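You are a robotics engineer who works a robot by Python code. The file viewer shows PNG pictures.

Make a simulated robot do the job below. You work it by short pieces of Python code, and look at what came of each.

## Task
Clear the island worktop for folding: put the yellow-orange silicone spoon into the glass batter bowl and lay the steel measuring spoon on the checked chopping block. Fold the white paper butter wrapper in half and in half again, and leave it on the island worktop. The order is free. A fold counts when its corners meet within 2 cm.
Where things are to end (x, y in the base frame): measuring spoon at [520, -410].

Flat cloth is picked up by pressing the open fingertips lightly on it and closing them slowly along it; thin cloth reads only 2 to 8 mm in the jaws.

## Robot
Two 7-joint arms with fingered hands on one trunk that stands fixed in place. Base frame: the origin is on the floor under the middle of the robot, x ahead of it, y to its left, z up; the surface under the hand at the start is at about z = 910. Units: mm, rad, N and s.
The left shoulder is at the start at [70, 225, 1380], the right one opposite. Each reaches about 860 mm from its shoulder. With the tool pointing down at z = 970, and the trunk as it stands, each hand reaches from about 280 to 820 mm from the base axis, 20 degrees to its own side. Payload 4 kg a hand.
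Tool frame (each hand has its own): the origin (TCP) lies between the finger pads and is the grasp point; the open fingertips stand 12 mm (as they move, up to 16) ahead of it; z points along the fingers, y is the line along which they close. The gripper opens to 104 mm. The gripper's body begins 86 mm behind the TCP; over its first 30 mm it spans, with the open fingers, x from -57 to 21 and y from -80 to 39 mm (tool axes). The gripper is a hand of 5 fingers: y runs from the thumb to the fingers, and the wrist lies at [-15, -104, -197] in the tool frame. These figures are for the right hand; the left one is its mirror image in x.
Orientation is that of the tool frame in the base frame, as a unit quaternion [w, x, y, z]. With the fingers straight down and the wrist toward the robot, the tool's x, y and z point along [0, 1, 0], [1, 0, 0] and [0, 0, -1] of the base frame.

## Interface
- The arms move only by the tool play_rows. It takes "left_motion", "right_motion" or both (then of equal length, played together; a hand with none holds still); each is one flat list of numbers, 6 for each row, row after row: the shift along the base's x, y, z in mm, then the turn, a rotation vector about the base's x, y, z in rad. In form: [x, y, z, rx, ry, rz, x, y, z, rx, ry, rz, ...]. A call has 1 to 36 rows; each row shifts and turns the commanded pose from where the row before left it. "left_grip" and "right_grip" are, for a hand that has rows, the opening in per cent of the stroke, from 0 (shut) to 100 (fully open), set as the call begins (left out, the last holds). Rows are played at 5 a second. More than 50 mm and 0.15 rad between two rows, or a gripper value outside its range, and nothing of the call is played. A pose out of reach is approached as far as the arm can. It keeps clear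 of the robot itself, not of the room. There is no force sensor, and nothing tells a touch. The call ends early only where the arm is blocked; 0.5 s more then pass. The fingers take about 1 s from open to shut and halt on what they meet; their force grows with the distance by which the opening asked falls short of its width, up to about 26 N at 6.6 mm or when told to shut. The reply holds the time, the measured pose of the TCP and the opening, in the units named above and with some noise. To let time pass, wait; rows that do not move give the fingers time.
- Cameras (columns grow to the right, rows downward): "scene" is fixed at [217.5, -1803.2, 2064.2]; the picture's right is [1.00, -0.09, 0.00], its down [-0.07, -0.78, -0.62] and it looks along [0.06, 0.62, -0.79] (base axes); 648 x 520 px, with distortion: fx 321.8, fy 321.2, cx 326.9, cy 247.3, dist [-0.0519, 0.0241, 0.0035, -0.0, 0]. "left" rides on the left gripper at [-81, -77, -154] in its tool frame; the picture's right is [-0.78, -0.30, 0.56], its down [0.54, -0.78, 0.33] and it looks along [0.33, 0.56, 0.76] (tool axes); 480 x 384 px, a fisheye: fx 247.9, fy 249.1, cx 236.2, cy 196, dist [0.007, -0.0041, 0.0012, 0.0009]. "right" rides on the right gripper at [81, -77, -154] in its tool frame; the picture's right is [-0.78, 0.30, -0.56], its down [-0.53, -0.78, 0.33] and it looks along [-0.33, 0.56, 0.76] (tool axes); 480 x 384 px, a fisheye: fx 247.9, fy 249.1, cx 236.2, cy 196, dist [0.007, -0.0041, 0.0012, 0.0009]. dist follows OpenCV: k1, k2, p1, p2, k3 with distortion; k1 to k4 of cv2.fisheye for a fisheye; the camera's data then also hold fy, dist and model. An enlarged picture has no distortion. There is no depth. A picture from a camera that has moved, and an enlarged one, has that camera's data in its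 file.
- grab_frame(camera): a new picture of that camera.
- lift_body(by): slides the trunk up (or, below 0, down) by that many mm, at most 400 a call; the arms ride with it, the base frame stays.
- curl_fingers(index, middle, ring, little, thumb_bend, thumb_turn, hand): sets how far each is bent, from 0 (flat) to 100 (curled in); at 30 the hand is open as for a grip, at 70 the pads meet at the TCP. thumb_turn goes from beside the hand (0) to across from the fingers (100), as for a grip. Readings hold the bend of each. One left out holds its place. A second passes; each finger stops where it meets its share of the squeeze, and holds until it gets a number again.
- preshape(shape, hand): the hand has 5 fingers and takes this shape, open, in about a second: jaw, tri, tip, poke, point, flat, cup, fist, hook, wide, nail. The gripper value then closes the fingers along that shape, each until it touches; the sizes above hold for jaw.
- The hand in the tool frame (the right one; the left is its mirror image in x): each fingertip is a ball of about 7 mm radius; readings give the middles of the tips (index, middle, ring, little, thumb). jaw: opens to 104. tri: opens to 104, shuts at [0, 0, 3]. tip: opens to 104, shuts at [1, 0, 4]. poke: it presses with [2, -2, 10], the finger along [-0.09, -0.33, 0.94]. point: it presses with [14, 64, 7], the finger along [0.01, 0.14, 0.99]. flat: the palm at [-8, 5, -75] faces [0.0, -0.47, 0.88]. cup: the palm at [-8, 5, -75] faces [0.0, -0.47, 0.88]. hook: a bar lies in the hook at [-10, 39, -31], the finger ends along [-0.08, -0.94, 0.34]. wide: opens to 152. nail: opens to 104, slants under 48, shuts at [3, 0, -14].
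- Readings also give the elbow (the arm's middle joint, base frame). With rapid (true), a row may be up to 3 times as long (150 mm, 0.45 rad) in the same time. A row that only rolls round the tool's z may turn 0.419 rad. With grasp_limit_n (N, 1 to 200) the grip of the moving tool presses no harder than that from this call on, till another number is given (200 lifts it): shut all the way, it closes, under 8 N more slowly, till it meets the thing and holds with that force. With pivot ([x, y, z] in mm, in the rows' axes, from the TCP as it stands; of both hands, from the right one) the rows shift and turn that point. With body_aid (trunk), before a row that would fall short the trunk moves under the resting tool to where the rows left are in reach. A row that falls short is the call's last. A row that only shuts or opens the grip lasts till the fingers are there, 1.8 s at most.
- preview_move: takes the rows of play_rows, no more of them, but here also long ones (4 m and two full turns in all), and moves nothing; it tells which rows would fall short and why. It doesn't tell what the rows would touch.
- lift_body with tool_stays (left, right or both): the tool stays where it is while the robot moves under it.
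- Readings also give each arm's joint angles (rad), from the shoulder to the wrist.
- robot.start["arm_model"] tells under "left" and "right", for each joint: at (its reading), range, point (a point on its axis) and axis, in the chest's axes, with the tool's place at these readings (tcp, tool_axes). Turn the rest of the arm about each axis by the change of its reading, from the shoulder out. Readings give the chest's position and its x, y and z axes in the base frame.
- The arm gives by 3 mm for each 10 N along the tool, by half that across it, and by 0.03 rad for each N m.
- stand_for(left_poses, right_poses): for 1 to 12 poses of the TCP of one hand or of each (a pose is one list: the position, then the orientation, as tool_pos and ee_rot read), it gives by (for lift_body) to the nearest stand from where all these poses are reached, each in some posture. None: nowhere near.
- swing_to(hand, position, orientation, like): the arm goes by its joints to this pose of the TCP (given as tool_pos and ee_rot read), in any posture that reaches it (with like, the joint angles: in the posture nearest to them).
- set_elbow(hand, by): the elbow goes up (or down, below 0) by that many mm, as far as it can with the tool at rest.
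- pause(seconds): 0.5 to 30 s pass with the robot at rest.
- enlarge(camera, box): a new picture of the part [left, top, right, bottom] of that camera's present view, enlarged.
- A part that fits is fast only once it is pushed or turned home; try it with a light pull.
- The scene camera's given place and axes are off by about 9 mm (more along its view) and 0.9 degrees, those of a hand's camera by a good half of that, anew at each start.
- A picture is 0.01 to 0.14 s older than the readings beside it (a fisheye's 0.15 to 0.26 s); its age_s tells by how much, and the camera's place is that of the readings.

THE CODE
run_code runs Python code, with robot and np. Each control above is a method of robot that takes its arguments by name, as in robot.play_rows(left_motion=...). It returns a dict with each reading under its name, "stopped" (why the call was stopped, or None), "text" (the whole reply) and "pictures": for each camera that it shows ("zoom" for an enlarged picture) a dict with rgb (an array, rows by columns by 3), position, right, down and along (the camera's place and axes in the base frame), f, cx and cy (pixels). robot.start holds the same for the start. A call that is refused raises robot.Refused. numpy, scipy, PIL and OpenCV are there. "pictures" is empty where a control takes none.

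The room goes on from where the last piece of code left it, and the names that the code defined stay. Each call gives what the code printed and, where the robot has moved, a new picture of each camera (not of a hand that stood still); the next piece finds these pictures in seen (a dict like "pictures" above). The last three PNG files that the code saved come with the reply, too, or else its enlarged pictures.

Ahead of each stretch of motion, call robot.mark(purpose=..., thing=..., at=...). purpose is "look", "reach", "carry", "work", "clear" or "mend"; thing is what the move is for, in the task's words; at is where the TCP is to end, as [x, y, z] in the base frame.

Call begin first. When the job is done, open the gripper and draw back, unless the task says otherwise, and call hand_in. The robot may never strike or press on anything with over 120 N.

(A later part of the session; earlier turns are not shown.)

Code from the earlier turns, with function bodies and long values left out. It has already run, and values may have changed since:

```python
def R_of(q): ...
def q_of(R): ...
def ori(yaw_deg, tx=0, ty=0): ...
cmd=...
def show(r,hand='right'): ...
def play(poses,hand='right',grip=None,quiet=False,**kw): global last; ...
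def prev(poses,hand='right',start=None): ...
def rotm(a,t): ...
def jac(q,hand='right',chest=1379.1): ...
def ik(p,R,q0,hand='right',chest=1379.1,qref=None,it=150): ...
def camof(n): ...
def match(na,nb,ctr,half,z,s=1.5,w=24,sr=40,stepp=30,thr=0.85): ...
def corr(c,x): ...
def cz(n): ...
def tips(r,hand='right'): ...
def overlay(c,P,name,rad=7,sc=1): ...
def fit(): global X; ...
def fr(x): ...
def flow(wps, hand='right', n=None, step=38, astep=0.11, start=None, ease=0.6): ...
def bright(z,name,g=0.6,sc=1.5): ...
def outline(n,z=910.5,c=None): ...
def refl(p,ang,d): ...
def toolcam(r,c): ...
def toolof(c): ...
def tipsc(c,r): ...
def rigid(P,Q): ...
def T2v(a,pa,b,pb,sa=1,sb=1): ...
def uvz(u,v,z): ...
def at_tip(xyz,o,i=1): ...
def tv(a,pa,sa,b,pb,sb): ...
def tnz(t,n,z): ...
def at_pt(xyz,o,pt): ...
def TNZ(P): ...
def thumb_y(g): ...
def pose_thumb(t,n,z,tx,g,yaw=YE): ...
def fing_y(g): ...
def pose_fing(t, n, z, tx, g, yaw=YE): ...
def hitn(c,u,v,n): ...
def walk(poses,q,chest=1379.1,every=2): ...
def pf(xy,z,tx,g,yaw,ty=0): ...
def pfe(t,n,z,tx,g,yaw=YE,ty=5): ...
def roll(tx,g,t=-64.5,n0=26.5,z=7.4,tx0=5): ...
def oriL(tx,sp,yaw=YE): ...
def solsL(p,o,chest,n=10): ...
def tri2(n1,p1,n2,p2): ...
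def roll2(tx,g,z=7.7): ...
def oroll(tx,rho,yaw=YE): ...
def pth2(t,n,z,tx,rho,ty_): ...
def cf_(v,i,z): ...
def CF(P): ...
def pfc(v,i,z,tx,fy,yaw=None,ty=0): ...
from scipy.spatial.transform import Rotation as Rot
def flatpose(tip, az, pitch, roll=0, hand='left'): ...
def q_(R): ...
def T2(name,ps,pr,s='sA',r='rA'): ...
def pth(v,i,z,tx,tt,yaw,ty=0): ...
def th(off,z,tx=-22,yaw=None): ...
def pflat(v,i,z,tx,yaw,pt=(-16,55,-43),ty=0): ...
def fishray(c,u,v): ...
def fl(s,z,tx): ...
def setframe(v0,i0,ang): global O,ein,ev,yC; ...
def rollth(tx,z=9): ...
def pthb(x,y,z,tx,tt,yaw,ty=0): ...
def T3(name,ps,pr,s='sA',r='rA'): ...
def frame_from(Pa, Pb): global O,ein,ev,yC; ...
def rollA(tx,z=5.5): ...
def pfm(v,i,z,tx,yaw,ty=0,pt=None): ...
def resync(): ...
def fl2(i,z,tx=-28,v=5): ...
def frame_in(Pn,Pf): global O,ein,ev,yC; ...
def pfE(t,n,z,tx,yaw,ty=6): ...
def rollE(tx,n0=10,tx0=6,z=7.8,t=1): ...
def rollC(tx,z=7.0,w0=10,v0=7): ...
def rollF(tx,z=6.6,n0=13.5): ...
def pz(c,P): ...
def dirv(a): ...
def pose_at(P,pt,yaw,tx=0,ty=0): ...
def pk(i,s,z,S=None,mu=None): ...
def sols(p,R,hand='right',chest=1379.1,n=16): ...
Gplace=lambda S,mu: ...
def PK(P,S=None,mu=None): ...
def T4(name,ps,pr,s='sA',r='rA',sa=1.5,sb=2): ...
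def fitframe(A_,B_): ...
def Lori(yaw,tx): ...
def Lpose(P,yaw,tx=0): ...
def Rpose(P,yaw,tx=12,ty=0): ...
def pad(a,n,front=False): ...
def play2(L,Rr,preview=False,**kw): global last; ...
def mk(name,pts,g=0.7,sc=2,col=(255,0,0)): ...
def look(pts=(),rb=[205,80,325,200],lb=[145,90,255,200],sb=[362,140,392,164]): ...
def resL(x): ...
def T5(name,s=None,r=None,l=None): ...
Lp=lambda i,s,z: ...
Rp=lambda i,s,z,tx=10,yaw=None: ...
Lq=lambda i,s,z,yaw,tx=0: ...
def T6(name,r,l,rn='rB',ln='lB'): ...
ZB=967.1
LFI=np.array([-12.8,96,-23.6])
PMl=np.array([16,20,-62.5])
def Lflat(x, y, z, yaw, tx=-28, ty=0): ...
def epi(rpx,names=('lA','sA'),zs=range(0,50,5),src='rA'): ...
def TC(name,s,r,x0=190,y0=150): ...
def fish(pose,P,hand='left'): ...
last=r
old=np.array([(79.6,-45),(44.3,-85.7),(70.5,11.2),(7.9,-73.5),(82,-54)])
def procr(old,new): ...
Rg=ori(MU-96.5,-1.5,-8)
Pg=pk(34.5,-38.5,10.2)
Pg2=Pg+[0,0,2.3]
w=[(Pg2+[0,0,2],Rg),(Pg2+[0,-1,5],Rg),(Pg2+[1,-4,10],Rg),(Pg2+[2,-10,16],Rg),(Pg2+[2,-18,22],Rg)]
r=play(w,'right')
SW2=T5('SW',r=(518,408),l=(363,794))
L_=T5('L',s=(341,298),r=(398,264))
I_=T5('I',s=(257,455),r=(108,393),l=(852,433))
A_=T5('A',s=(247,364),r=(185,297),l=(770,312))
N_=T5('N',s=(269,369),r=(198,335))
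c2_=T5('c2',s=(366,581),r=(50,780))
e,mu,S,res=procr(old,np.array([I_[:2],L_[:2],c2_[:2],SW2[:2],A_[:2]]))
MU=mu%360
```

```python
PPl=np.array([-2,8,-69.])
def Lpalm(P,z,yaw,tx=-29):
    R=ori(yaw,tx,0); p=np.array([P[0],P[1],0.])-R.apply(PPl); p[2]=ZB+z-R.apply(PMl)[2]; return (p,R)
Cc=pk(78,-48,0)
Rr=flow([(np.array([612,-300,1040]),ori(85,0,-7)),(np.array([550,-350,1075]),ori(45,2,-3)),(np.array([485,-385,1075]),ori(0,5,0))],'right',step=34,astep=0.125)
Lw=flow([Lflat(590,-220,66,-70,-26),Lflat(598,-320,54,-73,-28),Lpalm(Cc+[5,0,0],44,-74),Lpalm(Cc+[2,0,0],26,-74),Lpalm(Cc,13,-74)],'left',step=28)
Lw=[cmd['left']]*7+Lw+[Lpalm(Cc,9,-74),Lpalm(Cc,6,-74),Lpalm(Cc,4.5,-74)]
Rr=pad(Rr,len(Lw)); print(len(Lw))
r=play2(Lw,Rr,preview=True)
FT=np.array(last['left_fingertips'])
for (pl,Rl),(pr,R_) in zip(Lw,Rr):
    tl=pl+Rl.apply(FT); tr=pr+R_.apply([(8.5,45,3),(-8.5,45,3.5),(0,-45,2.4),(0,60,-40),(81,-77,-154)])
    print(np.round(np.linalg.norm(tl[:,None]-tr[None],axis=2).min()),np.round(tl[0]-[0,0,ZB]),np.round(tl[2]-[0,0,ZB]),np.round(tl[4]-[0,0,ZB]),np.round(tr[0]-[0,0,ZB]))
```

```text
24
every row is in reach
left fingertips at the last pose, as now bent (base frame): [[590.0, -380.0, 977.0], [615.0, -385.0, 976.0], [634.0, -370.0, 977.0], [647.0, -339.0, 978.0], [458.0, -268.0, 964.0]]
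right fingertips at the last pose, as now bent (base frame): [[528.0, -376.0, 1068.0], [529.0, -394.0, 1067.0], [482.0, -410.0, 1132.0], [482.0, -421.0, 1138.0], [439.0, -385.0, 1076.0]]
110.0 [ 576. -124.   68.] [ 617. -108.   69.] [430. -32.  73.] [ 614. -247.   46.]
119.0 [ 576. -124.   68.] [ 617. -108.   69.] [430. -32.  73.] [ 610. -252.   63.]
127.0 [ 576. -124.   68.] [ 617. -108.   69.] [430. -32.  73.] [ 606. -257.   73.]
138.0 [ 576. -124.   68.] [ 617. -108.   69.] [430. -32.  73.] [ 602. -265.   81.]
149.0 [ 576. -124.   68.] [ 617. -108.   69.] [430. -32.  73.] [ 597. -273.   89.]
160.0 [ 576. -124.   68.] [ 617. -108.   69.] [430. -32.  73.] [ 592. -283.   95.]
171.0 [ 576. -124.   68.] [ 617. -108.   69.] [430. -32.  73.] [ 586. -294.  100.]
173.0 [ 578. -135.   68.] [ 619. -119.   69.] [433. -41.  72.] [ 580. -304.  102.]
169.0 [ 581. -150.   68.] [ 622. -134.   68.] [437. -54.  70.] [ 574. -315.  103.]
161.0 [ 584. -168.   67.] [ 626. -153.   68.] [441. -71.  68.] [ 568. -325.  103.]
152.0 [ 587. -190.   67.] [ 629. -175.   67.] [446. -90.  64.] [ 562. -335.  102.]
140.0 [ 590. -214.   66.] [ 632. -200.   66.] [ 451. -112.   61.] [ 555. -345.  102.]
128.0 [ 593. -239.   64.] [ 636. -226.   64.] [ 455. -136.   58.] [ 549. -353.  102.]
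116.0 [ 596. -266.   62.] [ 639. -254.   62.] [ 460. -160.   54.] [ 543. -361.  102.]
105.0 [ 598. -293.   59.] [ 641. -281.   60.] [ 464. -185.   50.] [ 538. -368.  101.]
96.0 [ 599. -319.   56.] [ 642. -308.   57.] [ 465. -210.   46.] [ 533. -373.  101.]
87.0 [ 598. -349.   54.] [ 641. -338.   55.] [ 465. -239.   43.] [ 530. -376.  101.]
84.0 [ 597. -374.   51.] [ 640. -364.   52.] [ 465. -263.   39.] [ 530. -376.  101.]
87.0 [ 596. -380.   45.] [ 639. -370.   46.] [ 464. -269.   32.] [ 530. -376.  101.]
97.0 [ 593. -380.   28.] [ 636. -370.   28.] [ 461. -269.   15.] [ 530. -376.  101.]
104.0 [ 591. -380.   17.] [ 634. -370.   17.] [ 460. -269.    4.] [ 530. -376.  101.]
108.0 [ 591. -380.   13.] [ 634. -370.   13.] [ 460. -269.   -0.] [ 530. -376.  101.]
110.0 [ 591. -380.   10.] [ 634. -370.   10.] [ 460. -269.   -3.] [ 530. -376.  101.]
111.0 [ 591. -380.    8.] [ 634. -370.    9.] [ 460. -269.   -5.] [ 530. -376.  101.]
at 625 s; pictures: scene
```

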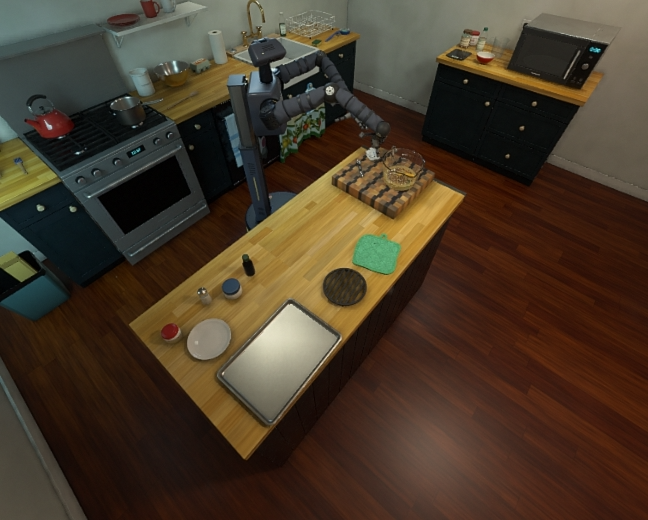

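```python
robot.mark(purpose='work',thing='white paper butter wrapper',at=[float(v) for v in Lw[-1][0]])
r=play2(Lw,Rr)
print(np.round(tips(r,'left')-[0,0,ZB],1).tolist())
print(fish(cmd['right'],Cc,'right'),fish(cmd['left'],Cc))
look([],rb=[160,60,280,180],lb=[150,110,270,230],sb=[364,143,388,160])
```

```text
t 630.1 stopped None pos [ 582.4 -307.1  908.5] err [-0.27  0.91  1.26] rot err(deg) [0.11 0.01 0.03] w 159.3
 bend [0.0, 0.0, 0.0, 0.0, 22.0, 4.0] joints [1.21, -0.246, -1.485, 0.749, 1.943, -0.391, -0.819] elbow [367.9, 126.5, 1078.6] chest [-0.0, -0.6, 1191.3]
 tips [[590.7, -379.7, 976.5], [614.5, -385.1, 976.2], [634.0, -369.1, 977.1], [647.4, -338.4, 978.0], [459.4, -268.3, 963.9]]
t 630.1 stopped None pos [ 483.1 -385.  1076.2] err [-1.9  0.   1.2] rot err(deg) [0.09 0.27 0.24] w 75.1
 bend [42.0, 42.0, 95.0, 96.0, 41.0, 99.0] joints [2.681, -0.028, 2.517, 1.991, -1.944, -0.585, -1.477] elbow [232.5, -228.8, 1479.7] chest [-0.0, -0.6, 1191.3]
 tips [[526.5, -375.6, 1068.4], [526.6, -393.7, 1068.6], [481.5, -409.6, 1132.5], [480.7, -421.8, 1137.8], [438.4, -385.4, 1077.2]]
[[590.7, -379.7, 9.4], [614.5, -385.1, 9.1], [634.0, -369.1, 10.0], [647.4, -338.4, 10.9], [459.4, -268.3, -3.2]]
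[149. 143.] [173. 209.]
sA (520, 648, 3) 4795.6 -413.9 1703.3
rA (480, 480, 3) 850.7 306.0 534.7
lA (480, 480, 3) 922.2 348.3 346.9
at 630 s; pictures: scene, right, left, sA.png, rA.png, lA.png
```

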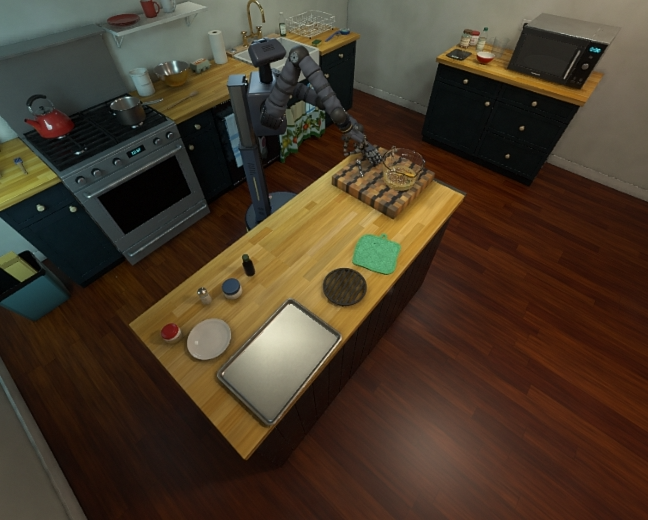

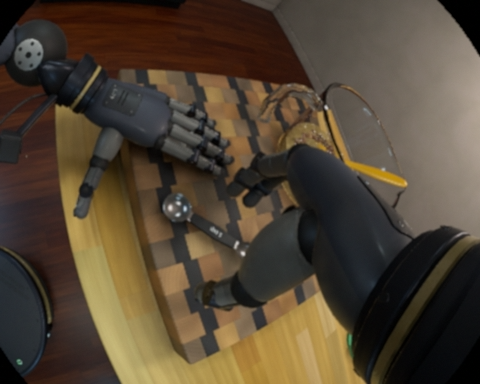

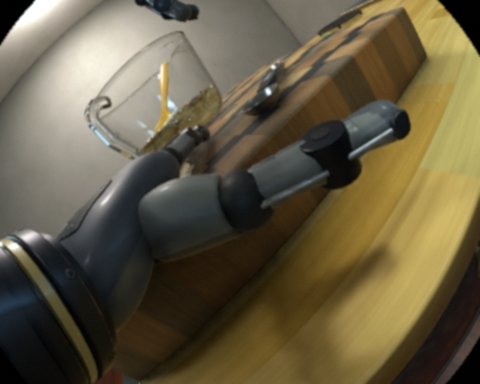

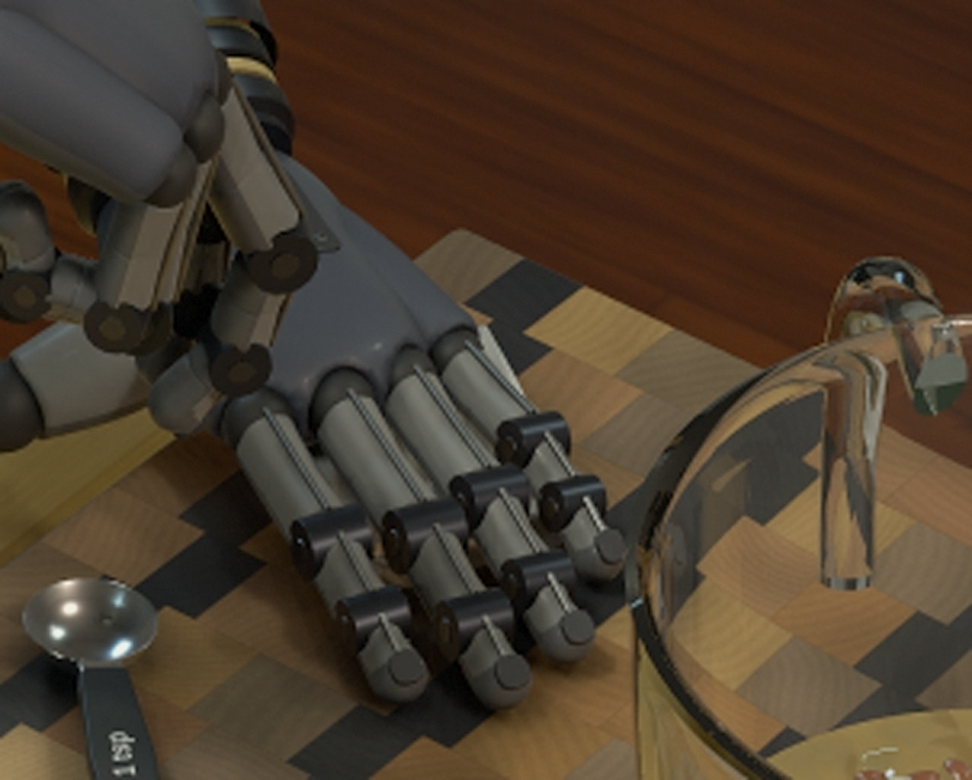

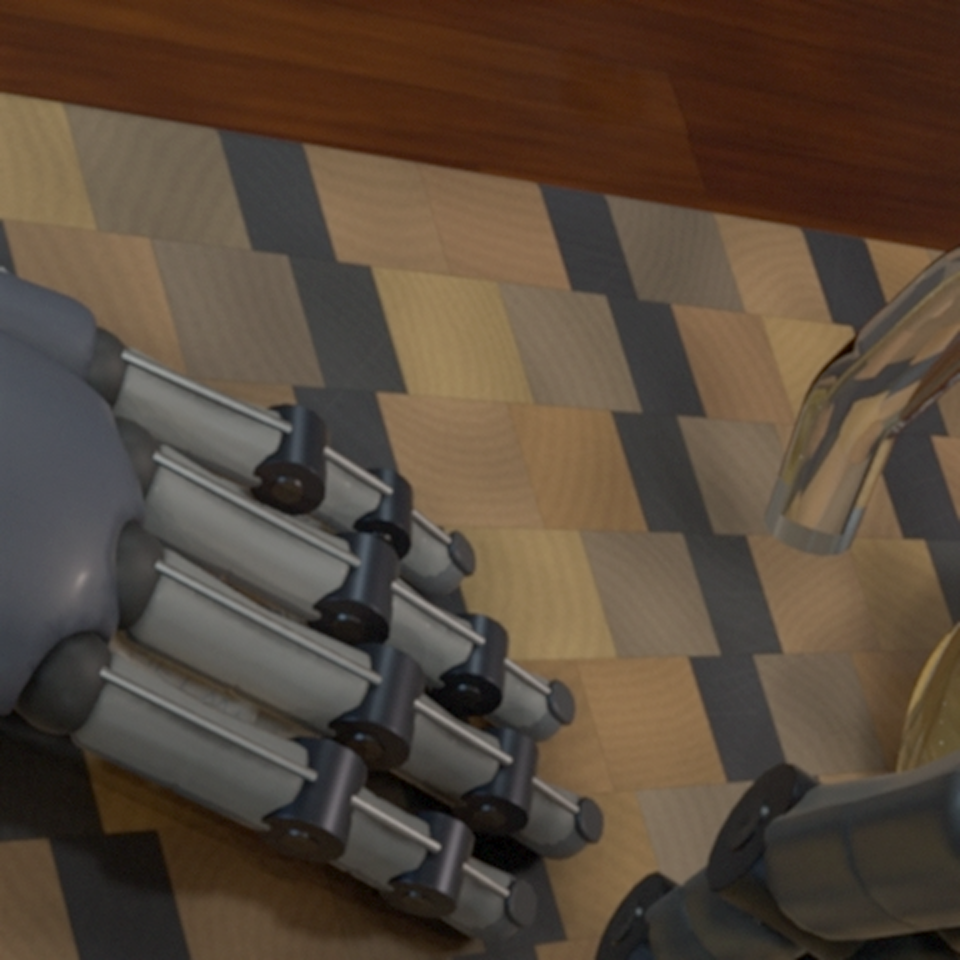

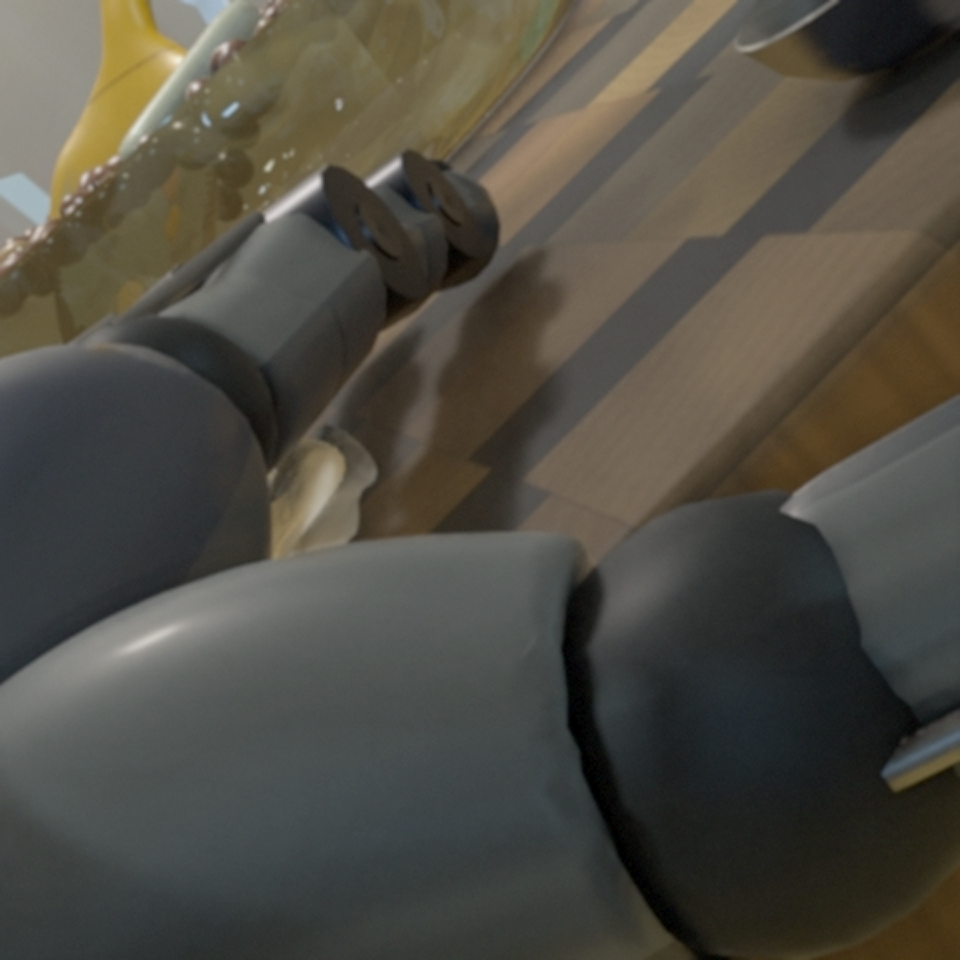

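```python
p=np.array(last['left_tool_pos']); R=R_of(last['left_ee_rot'])
for nm,s,r_ in [('index MCP',(255,421),(68,686)),('middle MCP',(343,398),(128,575)),('index PIP axis end',(304,550),(301,832))]:
    P=T5(nm,s=s,r=r_); print('  tool',np.round(R.inv().apply(P-p),1))
c=cz('rA'); print('mm per px(2x)',np.linalg.norm(np.array(c['position'])-P)/c['f']/2)
print('palm pt',p+R.apply([8,5,-75])-[0,0,ZB])
```

```text
index MCP [ 568.2 -299.3  992.4] pk [ 86.3 -33.2  25.3] [0.3 0.3]
  tool [-11.4  30.5 -79. ]
middle MCP [ 590.2 -296.8  995.8] pk [ 64.2 -31.4  28.7] [0.2 0.2]
  tool [ 10.4  35.4 -80.2]
index PIP axis end [ 574.1 -343.   986. ] pk [89.  10.9 18.9] [0.9 0.9]
  tool [-17.8  65.7 -52.3]
mm per px(2x) 0.17648854718192106
palm pt [ 581.26 -274.28    9.49]
at 630 s; pictures: none, as the robot has not moved
```

```python
Ltip=lambda x,y,z,yaw,tx,ty=0: pose_at([x,y,ZB+z],LFI,yaw,tx,ty)
t0=cmd['left'][0]+cmd['left'][1].apply(LFI); print(t0-[0,0,ZB])
w=[Ltip(t0[0],t0[1],9.5,-74,-30.5),Ltip(t0[0],t0[1],10.5,-74,-32),Ltip(t0[0],t0[1],11,-74,-33.5),Ltip(t0[0],t0[1],11,-74,-33.5)]
for p,R in w: print(np.round(p+R.apply([8,5,-75])-[0,0,ZB],1))
r=play(w,'left')
p=np.array(r['left_tool_pos']); R=R_of(r['left_ee_rot']); print('palm',p+R.apply([8,5,-75])-[0,0,ZB]); print(np.round(tips(r,'left')-[0,0,ZB],1).tolist())
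look([],rb=[115,85,235,205],lb=[150,110,270,230],sb=[364,143,388,160])
```

```text
[ 590.36 -381.25    7.32]
[ 581.6 -275.1    7.6]
[ 581.6 -275.2    5.9]
[ 581.6 -275.3    3.6]
[ 581.6 -275.3    3.6]
t 631.3 stopped None pos [ 584.  -312.1  906.5] err [-0.19  1.19  1.07] rot err(deg) [ 0.32 -0.21 -0.08] w 159.3
 bend [0.0, 0.0, 0.0, 0.0, 22.0, 4.0] joints [1.133, -0.255, -1.374, 0.728, 1.974, -0.382, -0.991] elbow [357.3, 120.5, 1060.9] chest [-0.3, -0.3, 1191.3]
 tips [[590.4, -379.6, 979.7], [614.1, -385.1, 980.4], [633.7, -369.1, 980.7], [647.2, -338.4, 979.7], [459.7, -269.3, 955.9]]
palm [ 581.24 -274.47    4.9 ]
[[590.4, -379.6, 12.6], [614.1, -385.1, 13.3], [633.7, -369.1, 13.6], [647.2, -338.4, 12.6], [459.7, -269.3, -11.2]]
sA (520, 648, 3) 4795.6 -413.9 1703.3
rA (480, 480, 3) 843.7 483.8 443.8
lA (480, 480, 3) 922.2 348.3 346.9
at 631 s; pictures: scene, left, sA.png, rA.png, lA.png
```

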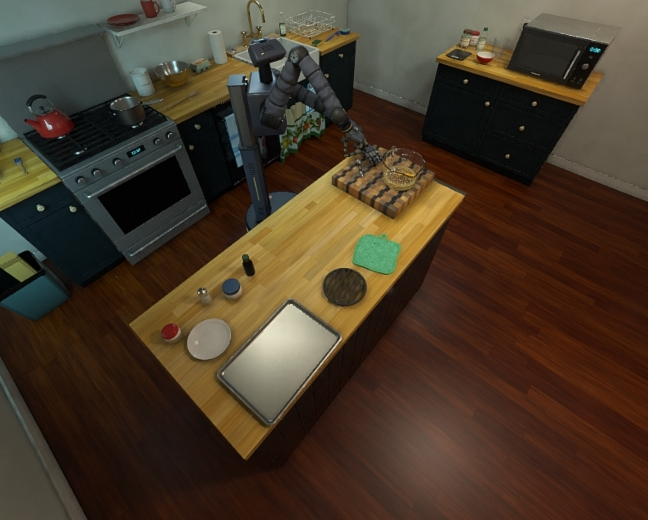

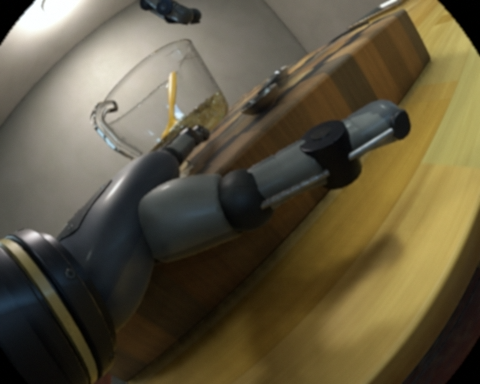

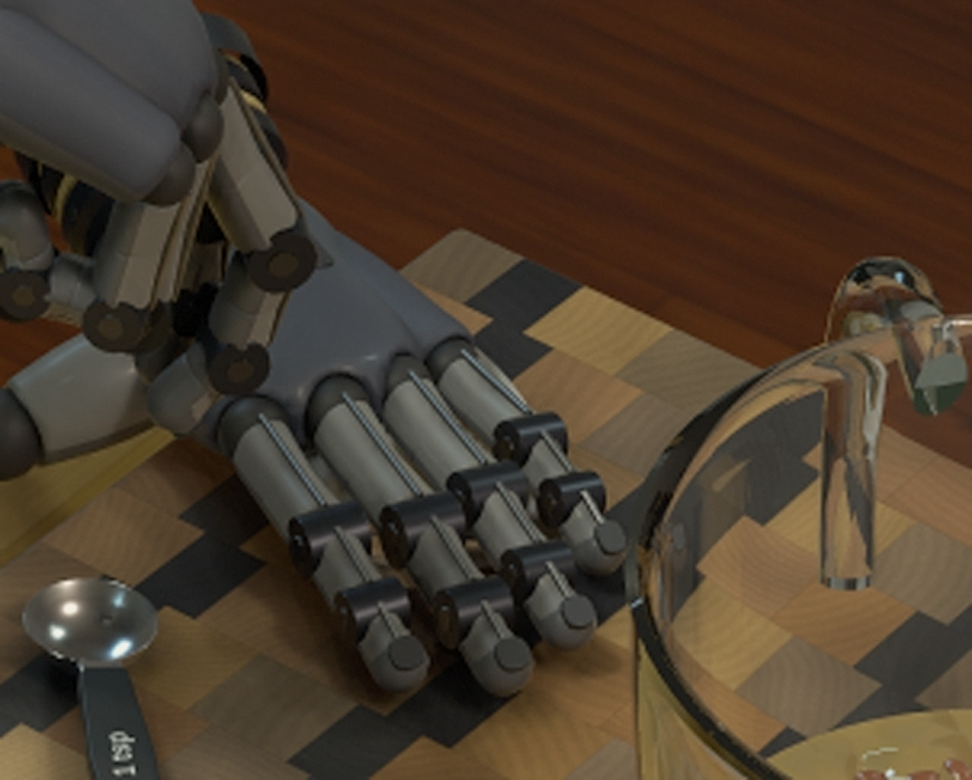

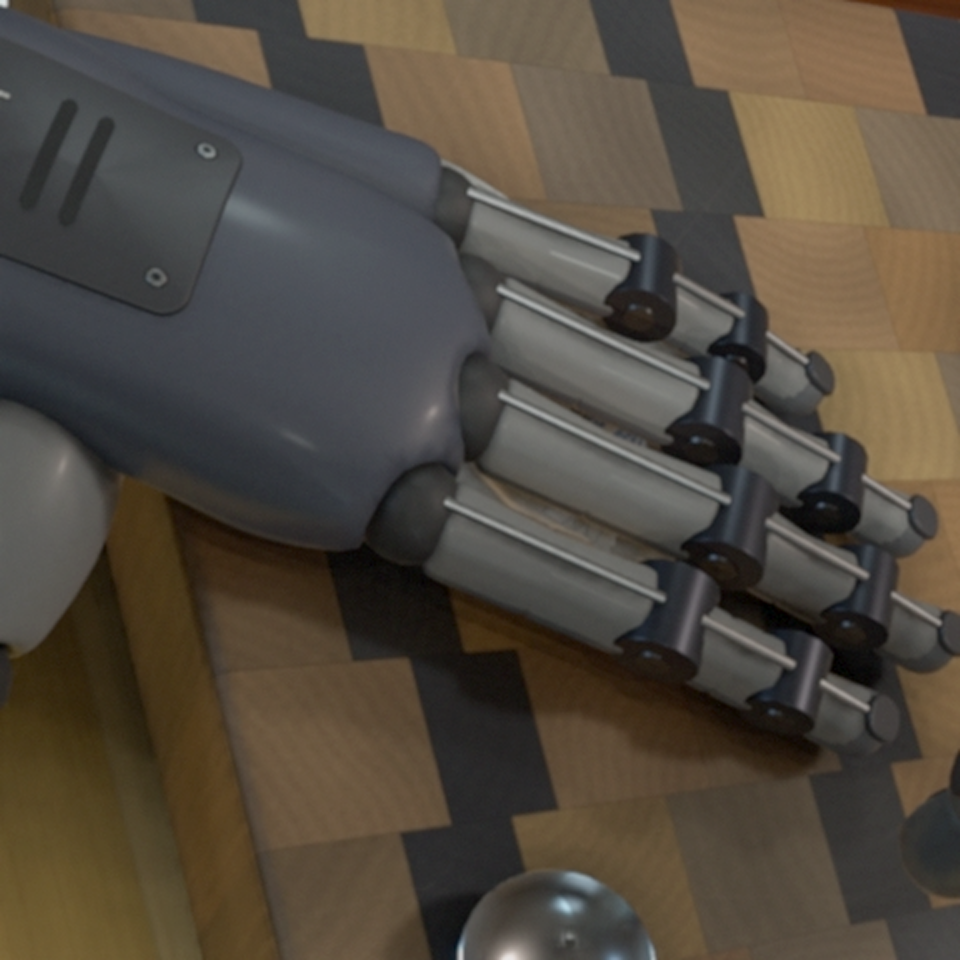

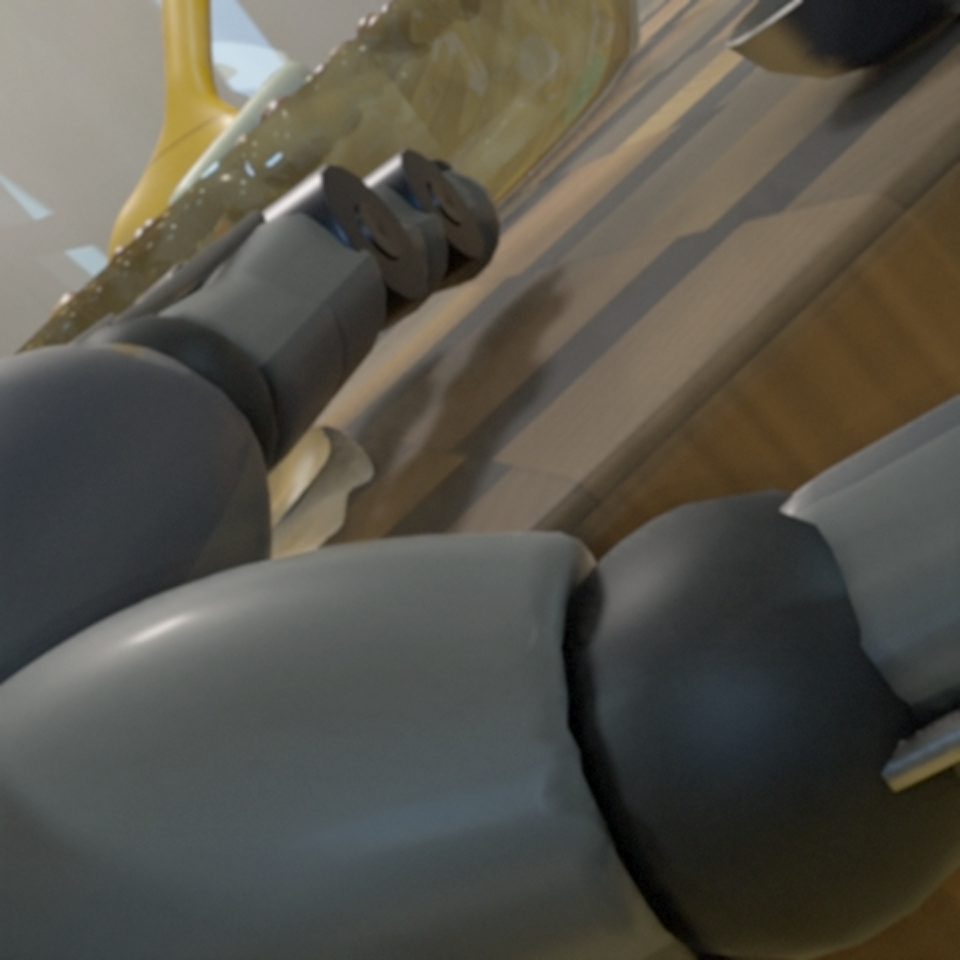

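```python
w=[Ltip(t0[0],t0[1],10,-74,-34.5),Ltip(t0[0],t0[1],9,-74,-35.3),Ltip(t0[0],t0[1],9,-74,-35.3)]
for p,R in w: print(np.round(p+R.apply([8,5,-75])-[0,0,ZB],1))
r=play(w,'left')
p=np.array(r['left_tool_pos']); R=R_of(r['left_ee_rot']); print('palm',p+R.apply([8,5,-75])-[0,0,ZB]); print(np.round(tips(r,'left')-[0,0,ZB],1).tolist())
look([],rb=[115,85,235,205],lb=[150,110,270,230],sb=None)
```

```text
[ 581.7 -275.4    0.8]
[ 581.7 -275.6   -1.6]
[ 581.7 -275.6   -1.6]
t 632.2 stopped None pos [ 584.5 -314.6  907.1] err [-0.33  0.92  5.74] rot err(deg) [ 0.33 -0.5   0.1 ] w 159.3
 bend [0.0, 0.0, 0.0, 0.0, 22.0, 4.0] joints [1.131, -0.26, -1.393, 0.71, 2.1, -0.36, -1.108] elbow [352.9, 122.2, 1059.9] chest [-0.7, 0.8, 1190.9]
 tips [[590.1, -379.8, 982.4], [613.8, -385.2, 983.6], [633.3, -369.2, 983.6], [646.7, -338.5, 981.9], [459.4, -270.7, 953.4]]
palm [ 580.73 -275.03    4.3 ]
[[590.1, -379.8, 15.3], [613.8, -385.2, 16.5], [633.3, -369.2, 16.5], [646.7, -338.5, 14.8], [459.4, -270.7, -13.7]]
rA (480, 480, 3) 843.7 483.8 443.8
lA (480, 480, 3) 922.2 348.3 346.9
at 632 s; pictures: scene, rA.png, lA.png
```

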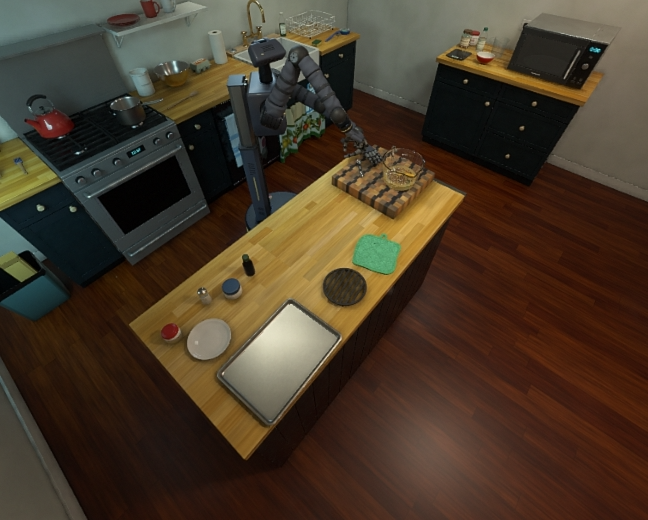

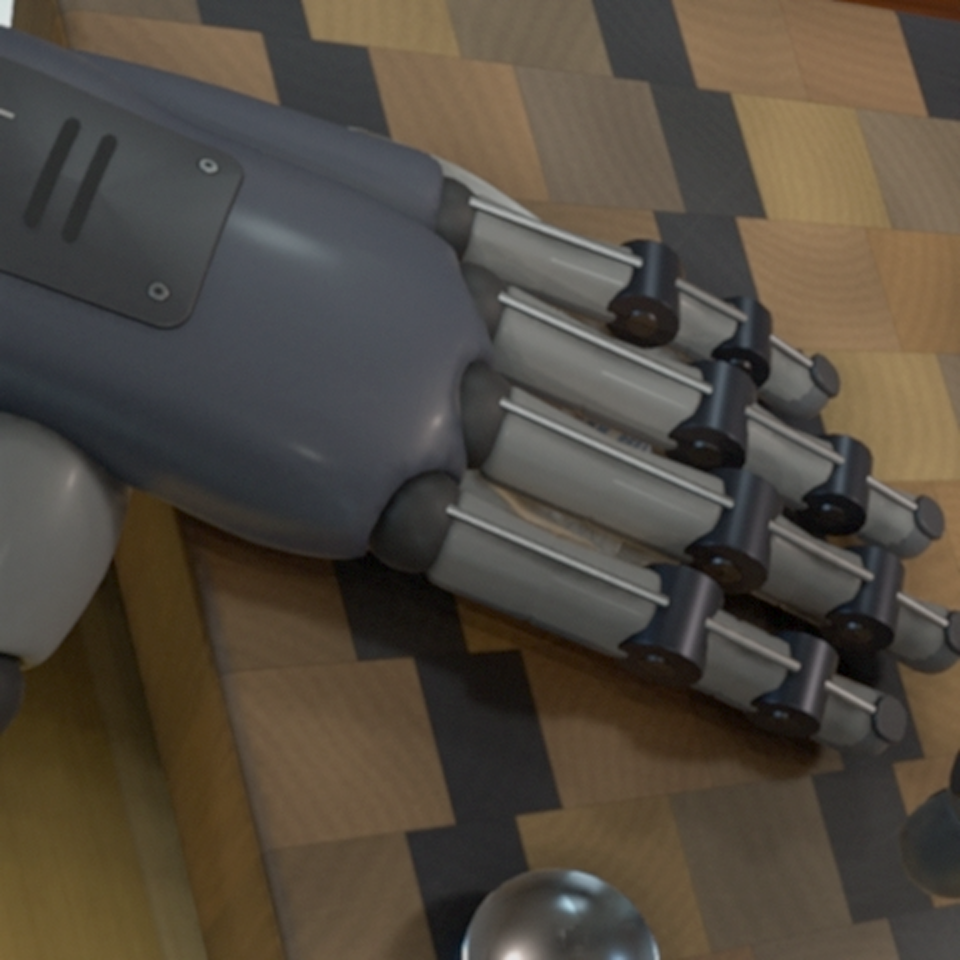

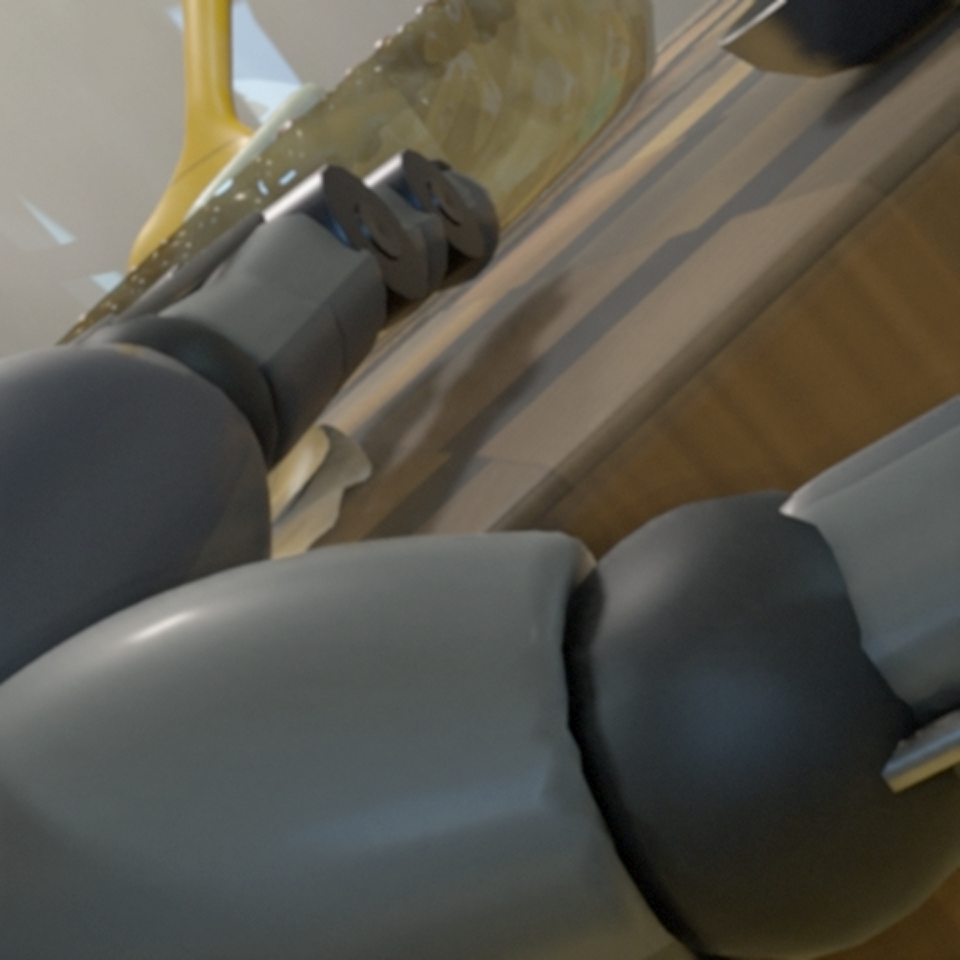

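```python
r=robot.pause(seconds=25); last=r
p=np.array(r['left_tool_pos']); R=R_of(r['left_ee_rot']); print('palm',p+R.apply([8,5,-75])-[0,0,ZB]); show(r,'left')
look([],rb=[115,85,235,205],lb=None,sb=[364,143,388,160])
# plan the slide: turn the packet so that its wing side overhangs the block's front edge
SPn=tnz(564,142,0); SPn[2]=ZB; MUn=224.8
dl=MUn-MU; Rz=lambda a: Rot.from_euler('z',a,degrees=True)
def slide(pose,f,dz=0,dtx=0):
    c0=pk(45,-30,0); c1=pk(45,-30,0,SPn,MUn); c=c0+(c1-c0)*f
    p,R=pose; return (c+Rz(dl*f).apply(p-c0)+[0,0,dz],Rz(dl*f)*R)
print(dl,pk(45,-30,0),pk(45,-30,0,SPn,MUn))
base=Ltip(t0[0],t0[1],12,-74,-33.8)
print(np.round(base[0]+base[1].apply([8,5,-75])-[0,0,ZB],1))
SL=[base]+[slide(base,f) for f in (0.06,0.2,0.38,0.56,0.74,0.9,1.0)]
for p,R in SL: print(np.round(p+R.apply(FT)-[0,0,ZB]).astype(int).tolist(), np.round(TNZ(p+R.apply([8,5,-75]))[:2]))
r=prev(SL,'left')
```

```text
palm [ 581.11 -275.41    4.38]
t 657.3 stopped None pos [ 584.8 -314.7  907. ] err [-0.03  0.82  5.64] rot err(deg) [ 0.59 -0.5  -0.01] w 159.3
 bend [0.0, 0.0, 0.0, 0.0, 22.0, 4.0] joints [1.133, -0.262, -1.395, 0.709, 2.098, -0.358, -1.105] elbow [355.5, 120.5, 1061.6] chest [-0.7, 0.7, 1190.8]
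 tips [[590.2, -380.3, 982.0], [613.9, -385.7, 983.2], [633.5, -369.7, 983.3], [647.0, -339.0, 981.7], [459.8, -270.8, 953.5]]
sA (520, 648, 3) 4795.6 -413.9 1703.3
rA (480, 480, 3) 843.7 483.8 443.8
33.55000000000001 [ 609.34 -294.35  967.1 ] [ 597.36 -255.81  967.1 ]
[ 581.6 -275.3    4.1]
[[591, -380, 13], [615, -386, 14], [634, -370, 14], [648, -339, 12], [460, -270, -12]] [494. 115.]
[[593, -379, 13], [617, -383, 14], [636, -367, 14], [648, -335, 12], [459, -273, -12]] [494. 113.]
[[599, -374, 13], [623, -377, 14], [640, -359, 14], [650, -327, 12], [456, -280, -12]] [494. 109.]
[[606, -368, 13], [630, -368, 14], [646, -348, 14], [652, -315, 12], [454, -289, -12]] [494. 103.]
[[613, -360, 13], [637, -358, 14], [650, -336, 14], [653, -303, 12], [454, -298, -12]] [494.  99.]
[[620, -352, 13], [644, -347, 14], [655, -324, 14], [654, -290, 12], [455, -307, -12]] [495.  94.]
[[626, -343, 13], [649, -336, 14], [658, -312, 14], [654, -279, 12], [458, -314, -12]] [495.  90.]
[[630, -338, 13], [652, -329, 14], [660, -305, 14], [654, -272, 12], [460, -318, -12]] [496.  88.]
left hand would fall short: row 6, 7, 8 (row 6: the arm would meet the robot's body; short by 3.0 mm and 0.052 rad; another posture of the arm reaches the last pose; with body_aid the robot looks for a place from which the rows are in reach)
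left fingertips at the last pose, as now bent (base frame): [[629.0, -337.0, 981.0], [652.0, -328.0, 982.0], [660.0, -304.0, 982.0], [654.0, -272.0, 980.0], [458.0, -318.0, 957.0]]
at 657 s; pictures: scene, sA.png, rA.png
```

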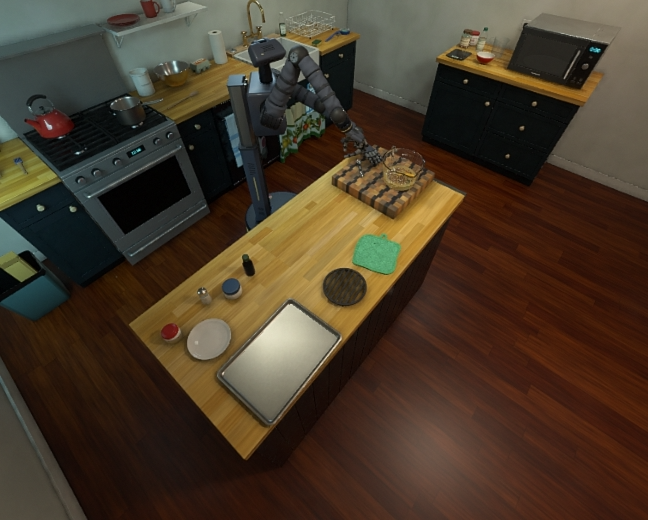

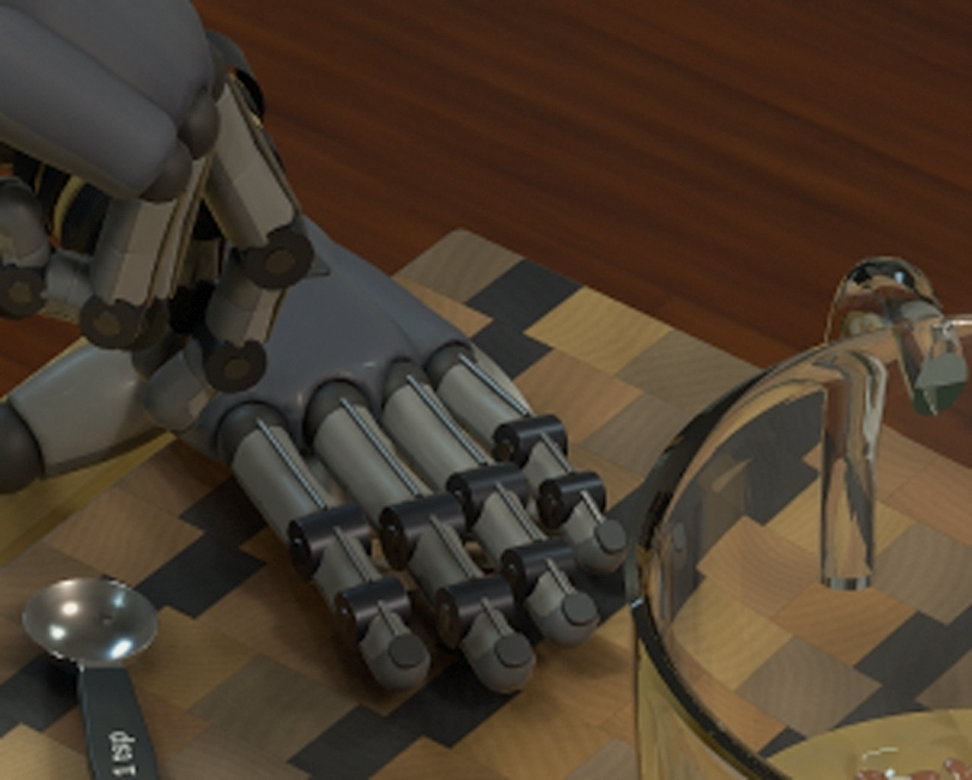

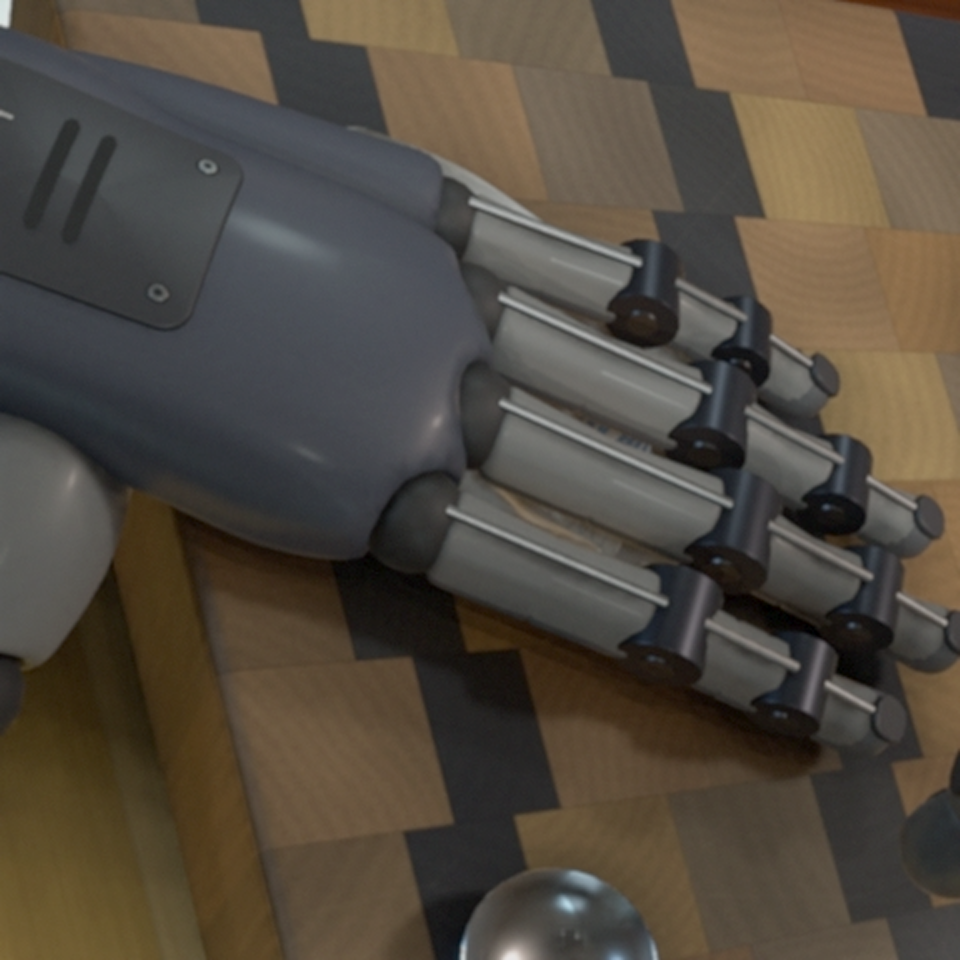

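```python
g=Lflat(612,-262,50,-70,-28)
robot.mark(purpose='clear',thing='white paper butter wrapper',at=[float(v) for v in g[0]])
w=[Ltip(t0[0],t0[1],14,-74,-34.5),Ltip(t0[0],t0[1],20,-74,-33.5),Ltip(t0[0],t0[1],30,-74,-32),Ltip(t0[0]+2,t0[1]+4,44,-74,-30),Lflat(598,-358,48,-73.5,-29),Lflat(603,-325,50,-72,-28),Lflat(608,-290,50,-71,-28),g]
r=play(w,'left')
print(fish(cmd['right'],pk(45,-35,10),'right'),fish(cmd['left'],pk(80,-45,10)))
look([],rb=[125,80,215,180],lb=[215,100,300,180],sb=[368,146,384,158])
```

```text
t 659.3 stopped None pos [ 600.  -187.1  954. ] err [1.17 1.28 1.47] rot err(deg) [ 0.28 -0.08 -0.02] w 159.3
 bend [0.0, 0.0, 0.0, 0.0, 22.0, 4.0] joints [1.443, 0.145, -1.731, 1.234, 1.941, -0.253, -0.471] elbow [398.1, 251.4, 1144.7] chest [0.2, 0.5, 1189.0]
 tips [[613.6, -260.2, 1020.5], [637.6, -264.0, 1020.1], [656.0, -246.7, 1021.2], [667.3, -215.2, 1022.6], [474.8, -157.9, 1010.5]]
[170. 123.] [268. 135.]
sA (520, 648, 3) 4795.6 -413.3 1695.6
rA (480, 480, 3) 1005.6 545.5 544.7
lA (480, 480, 3) 1308.1 117.6 553.3
at 659 s; pictures: scene, left, sA.png, rA.png, lA.png
```

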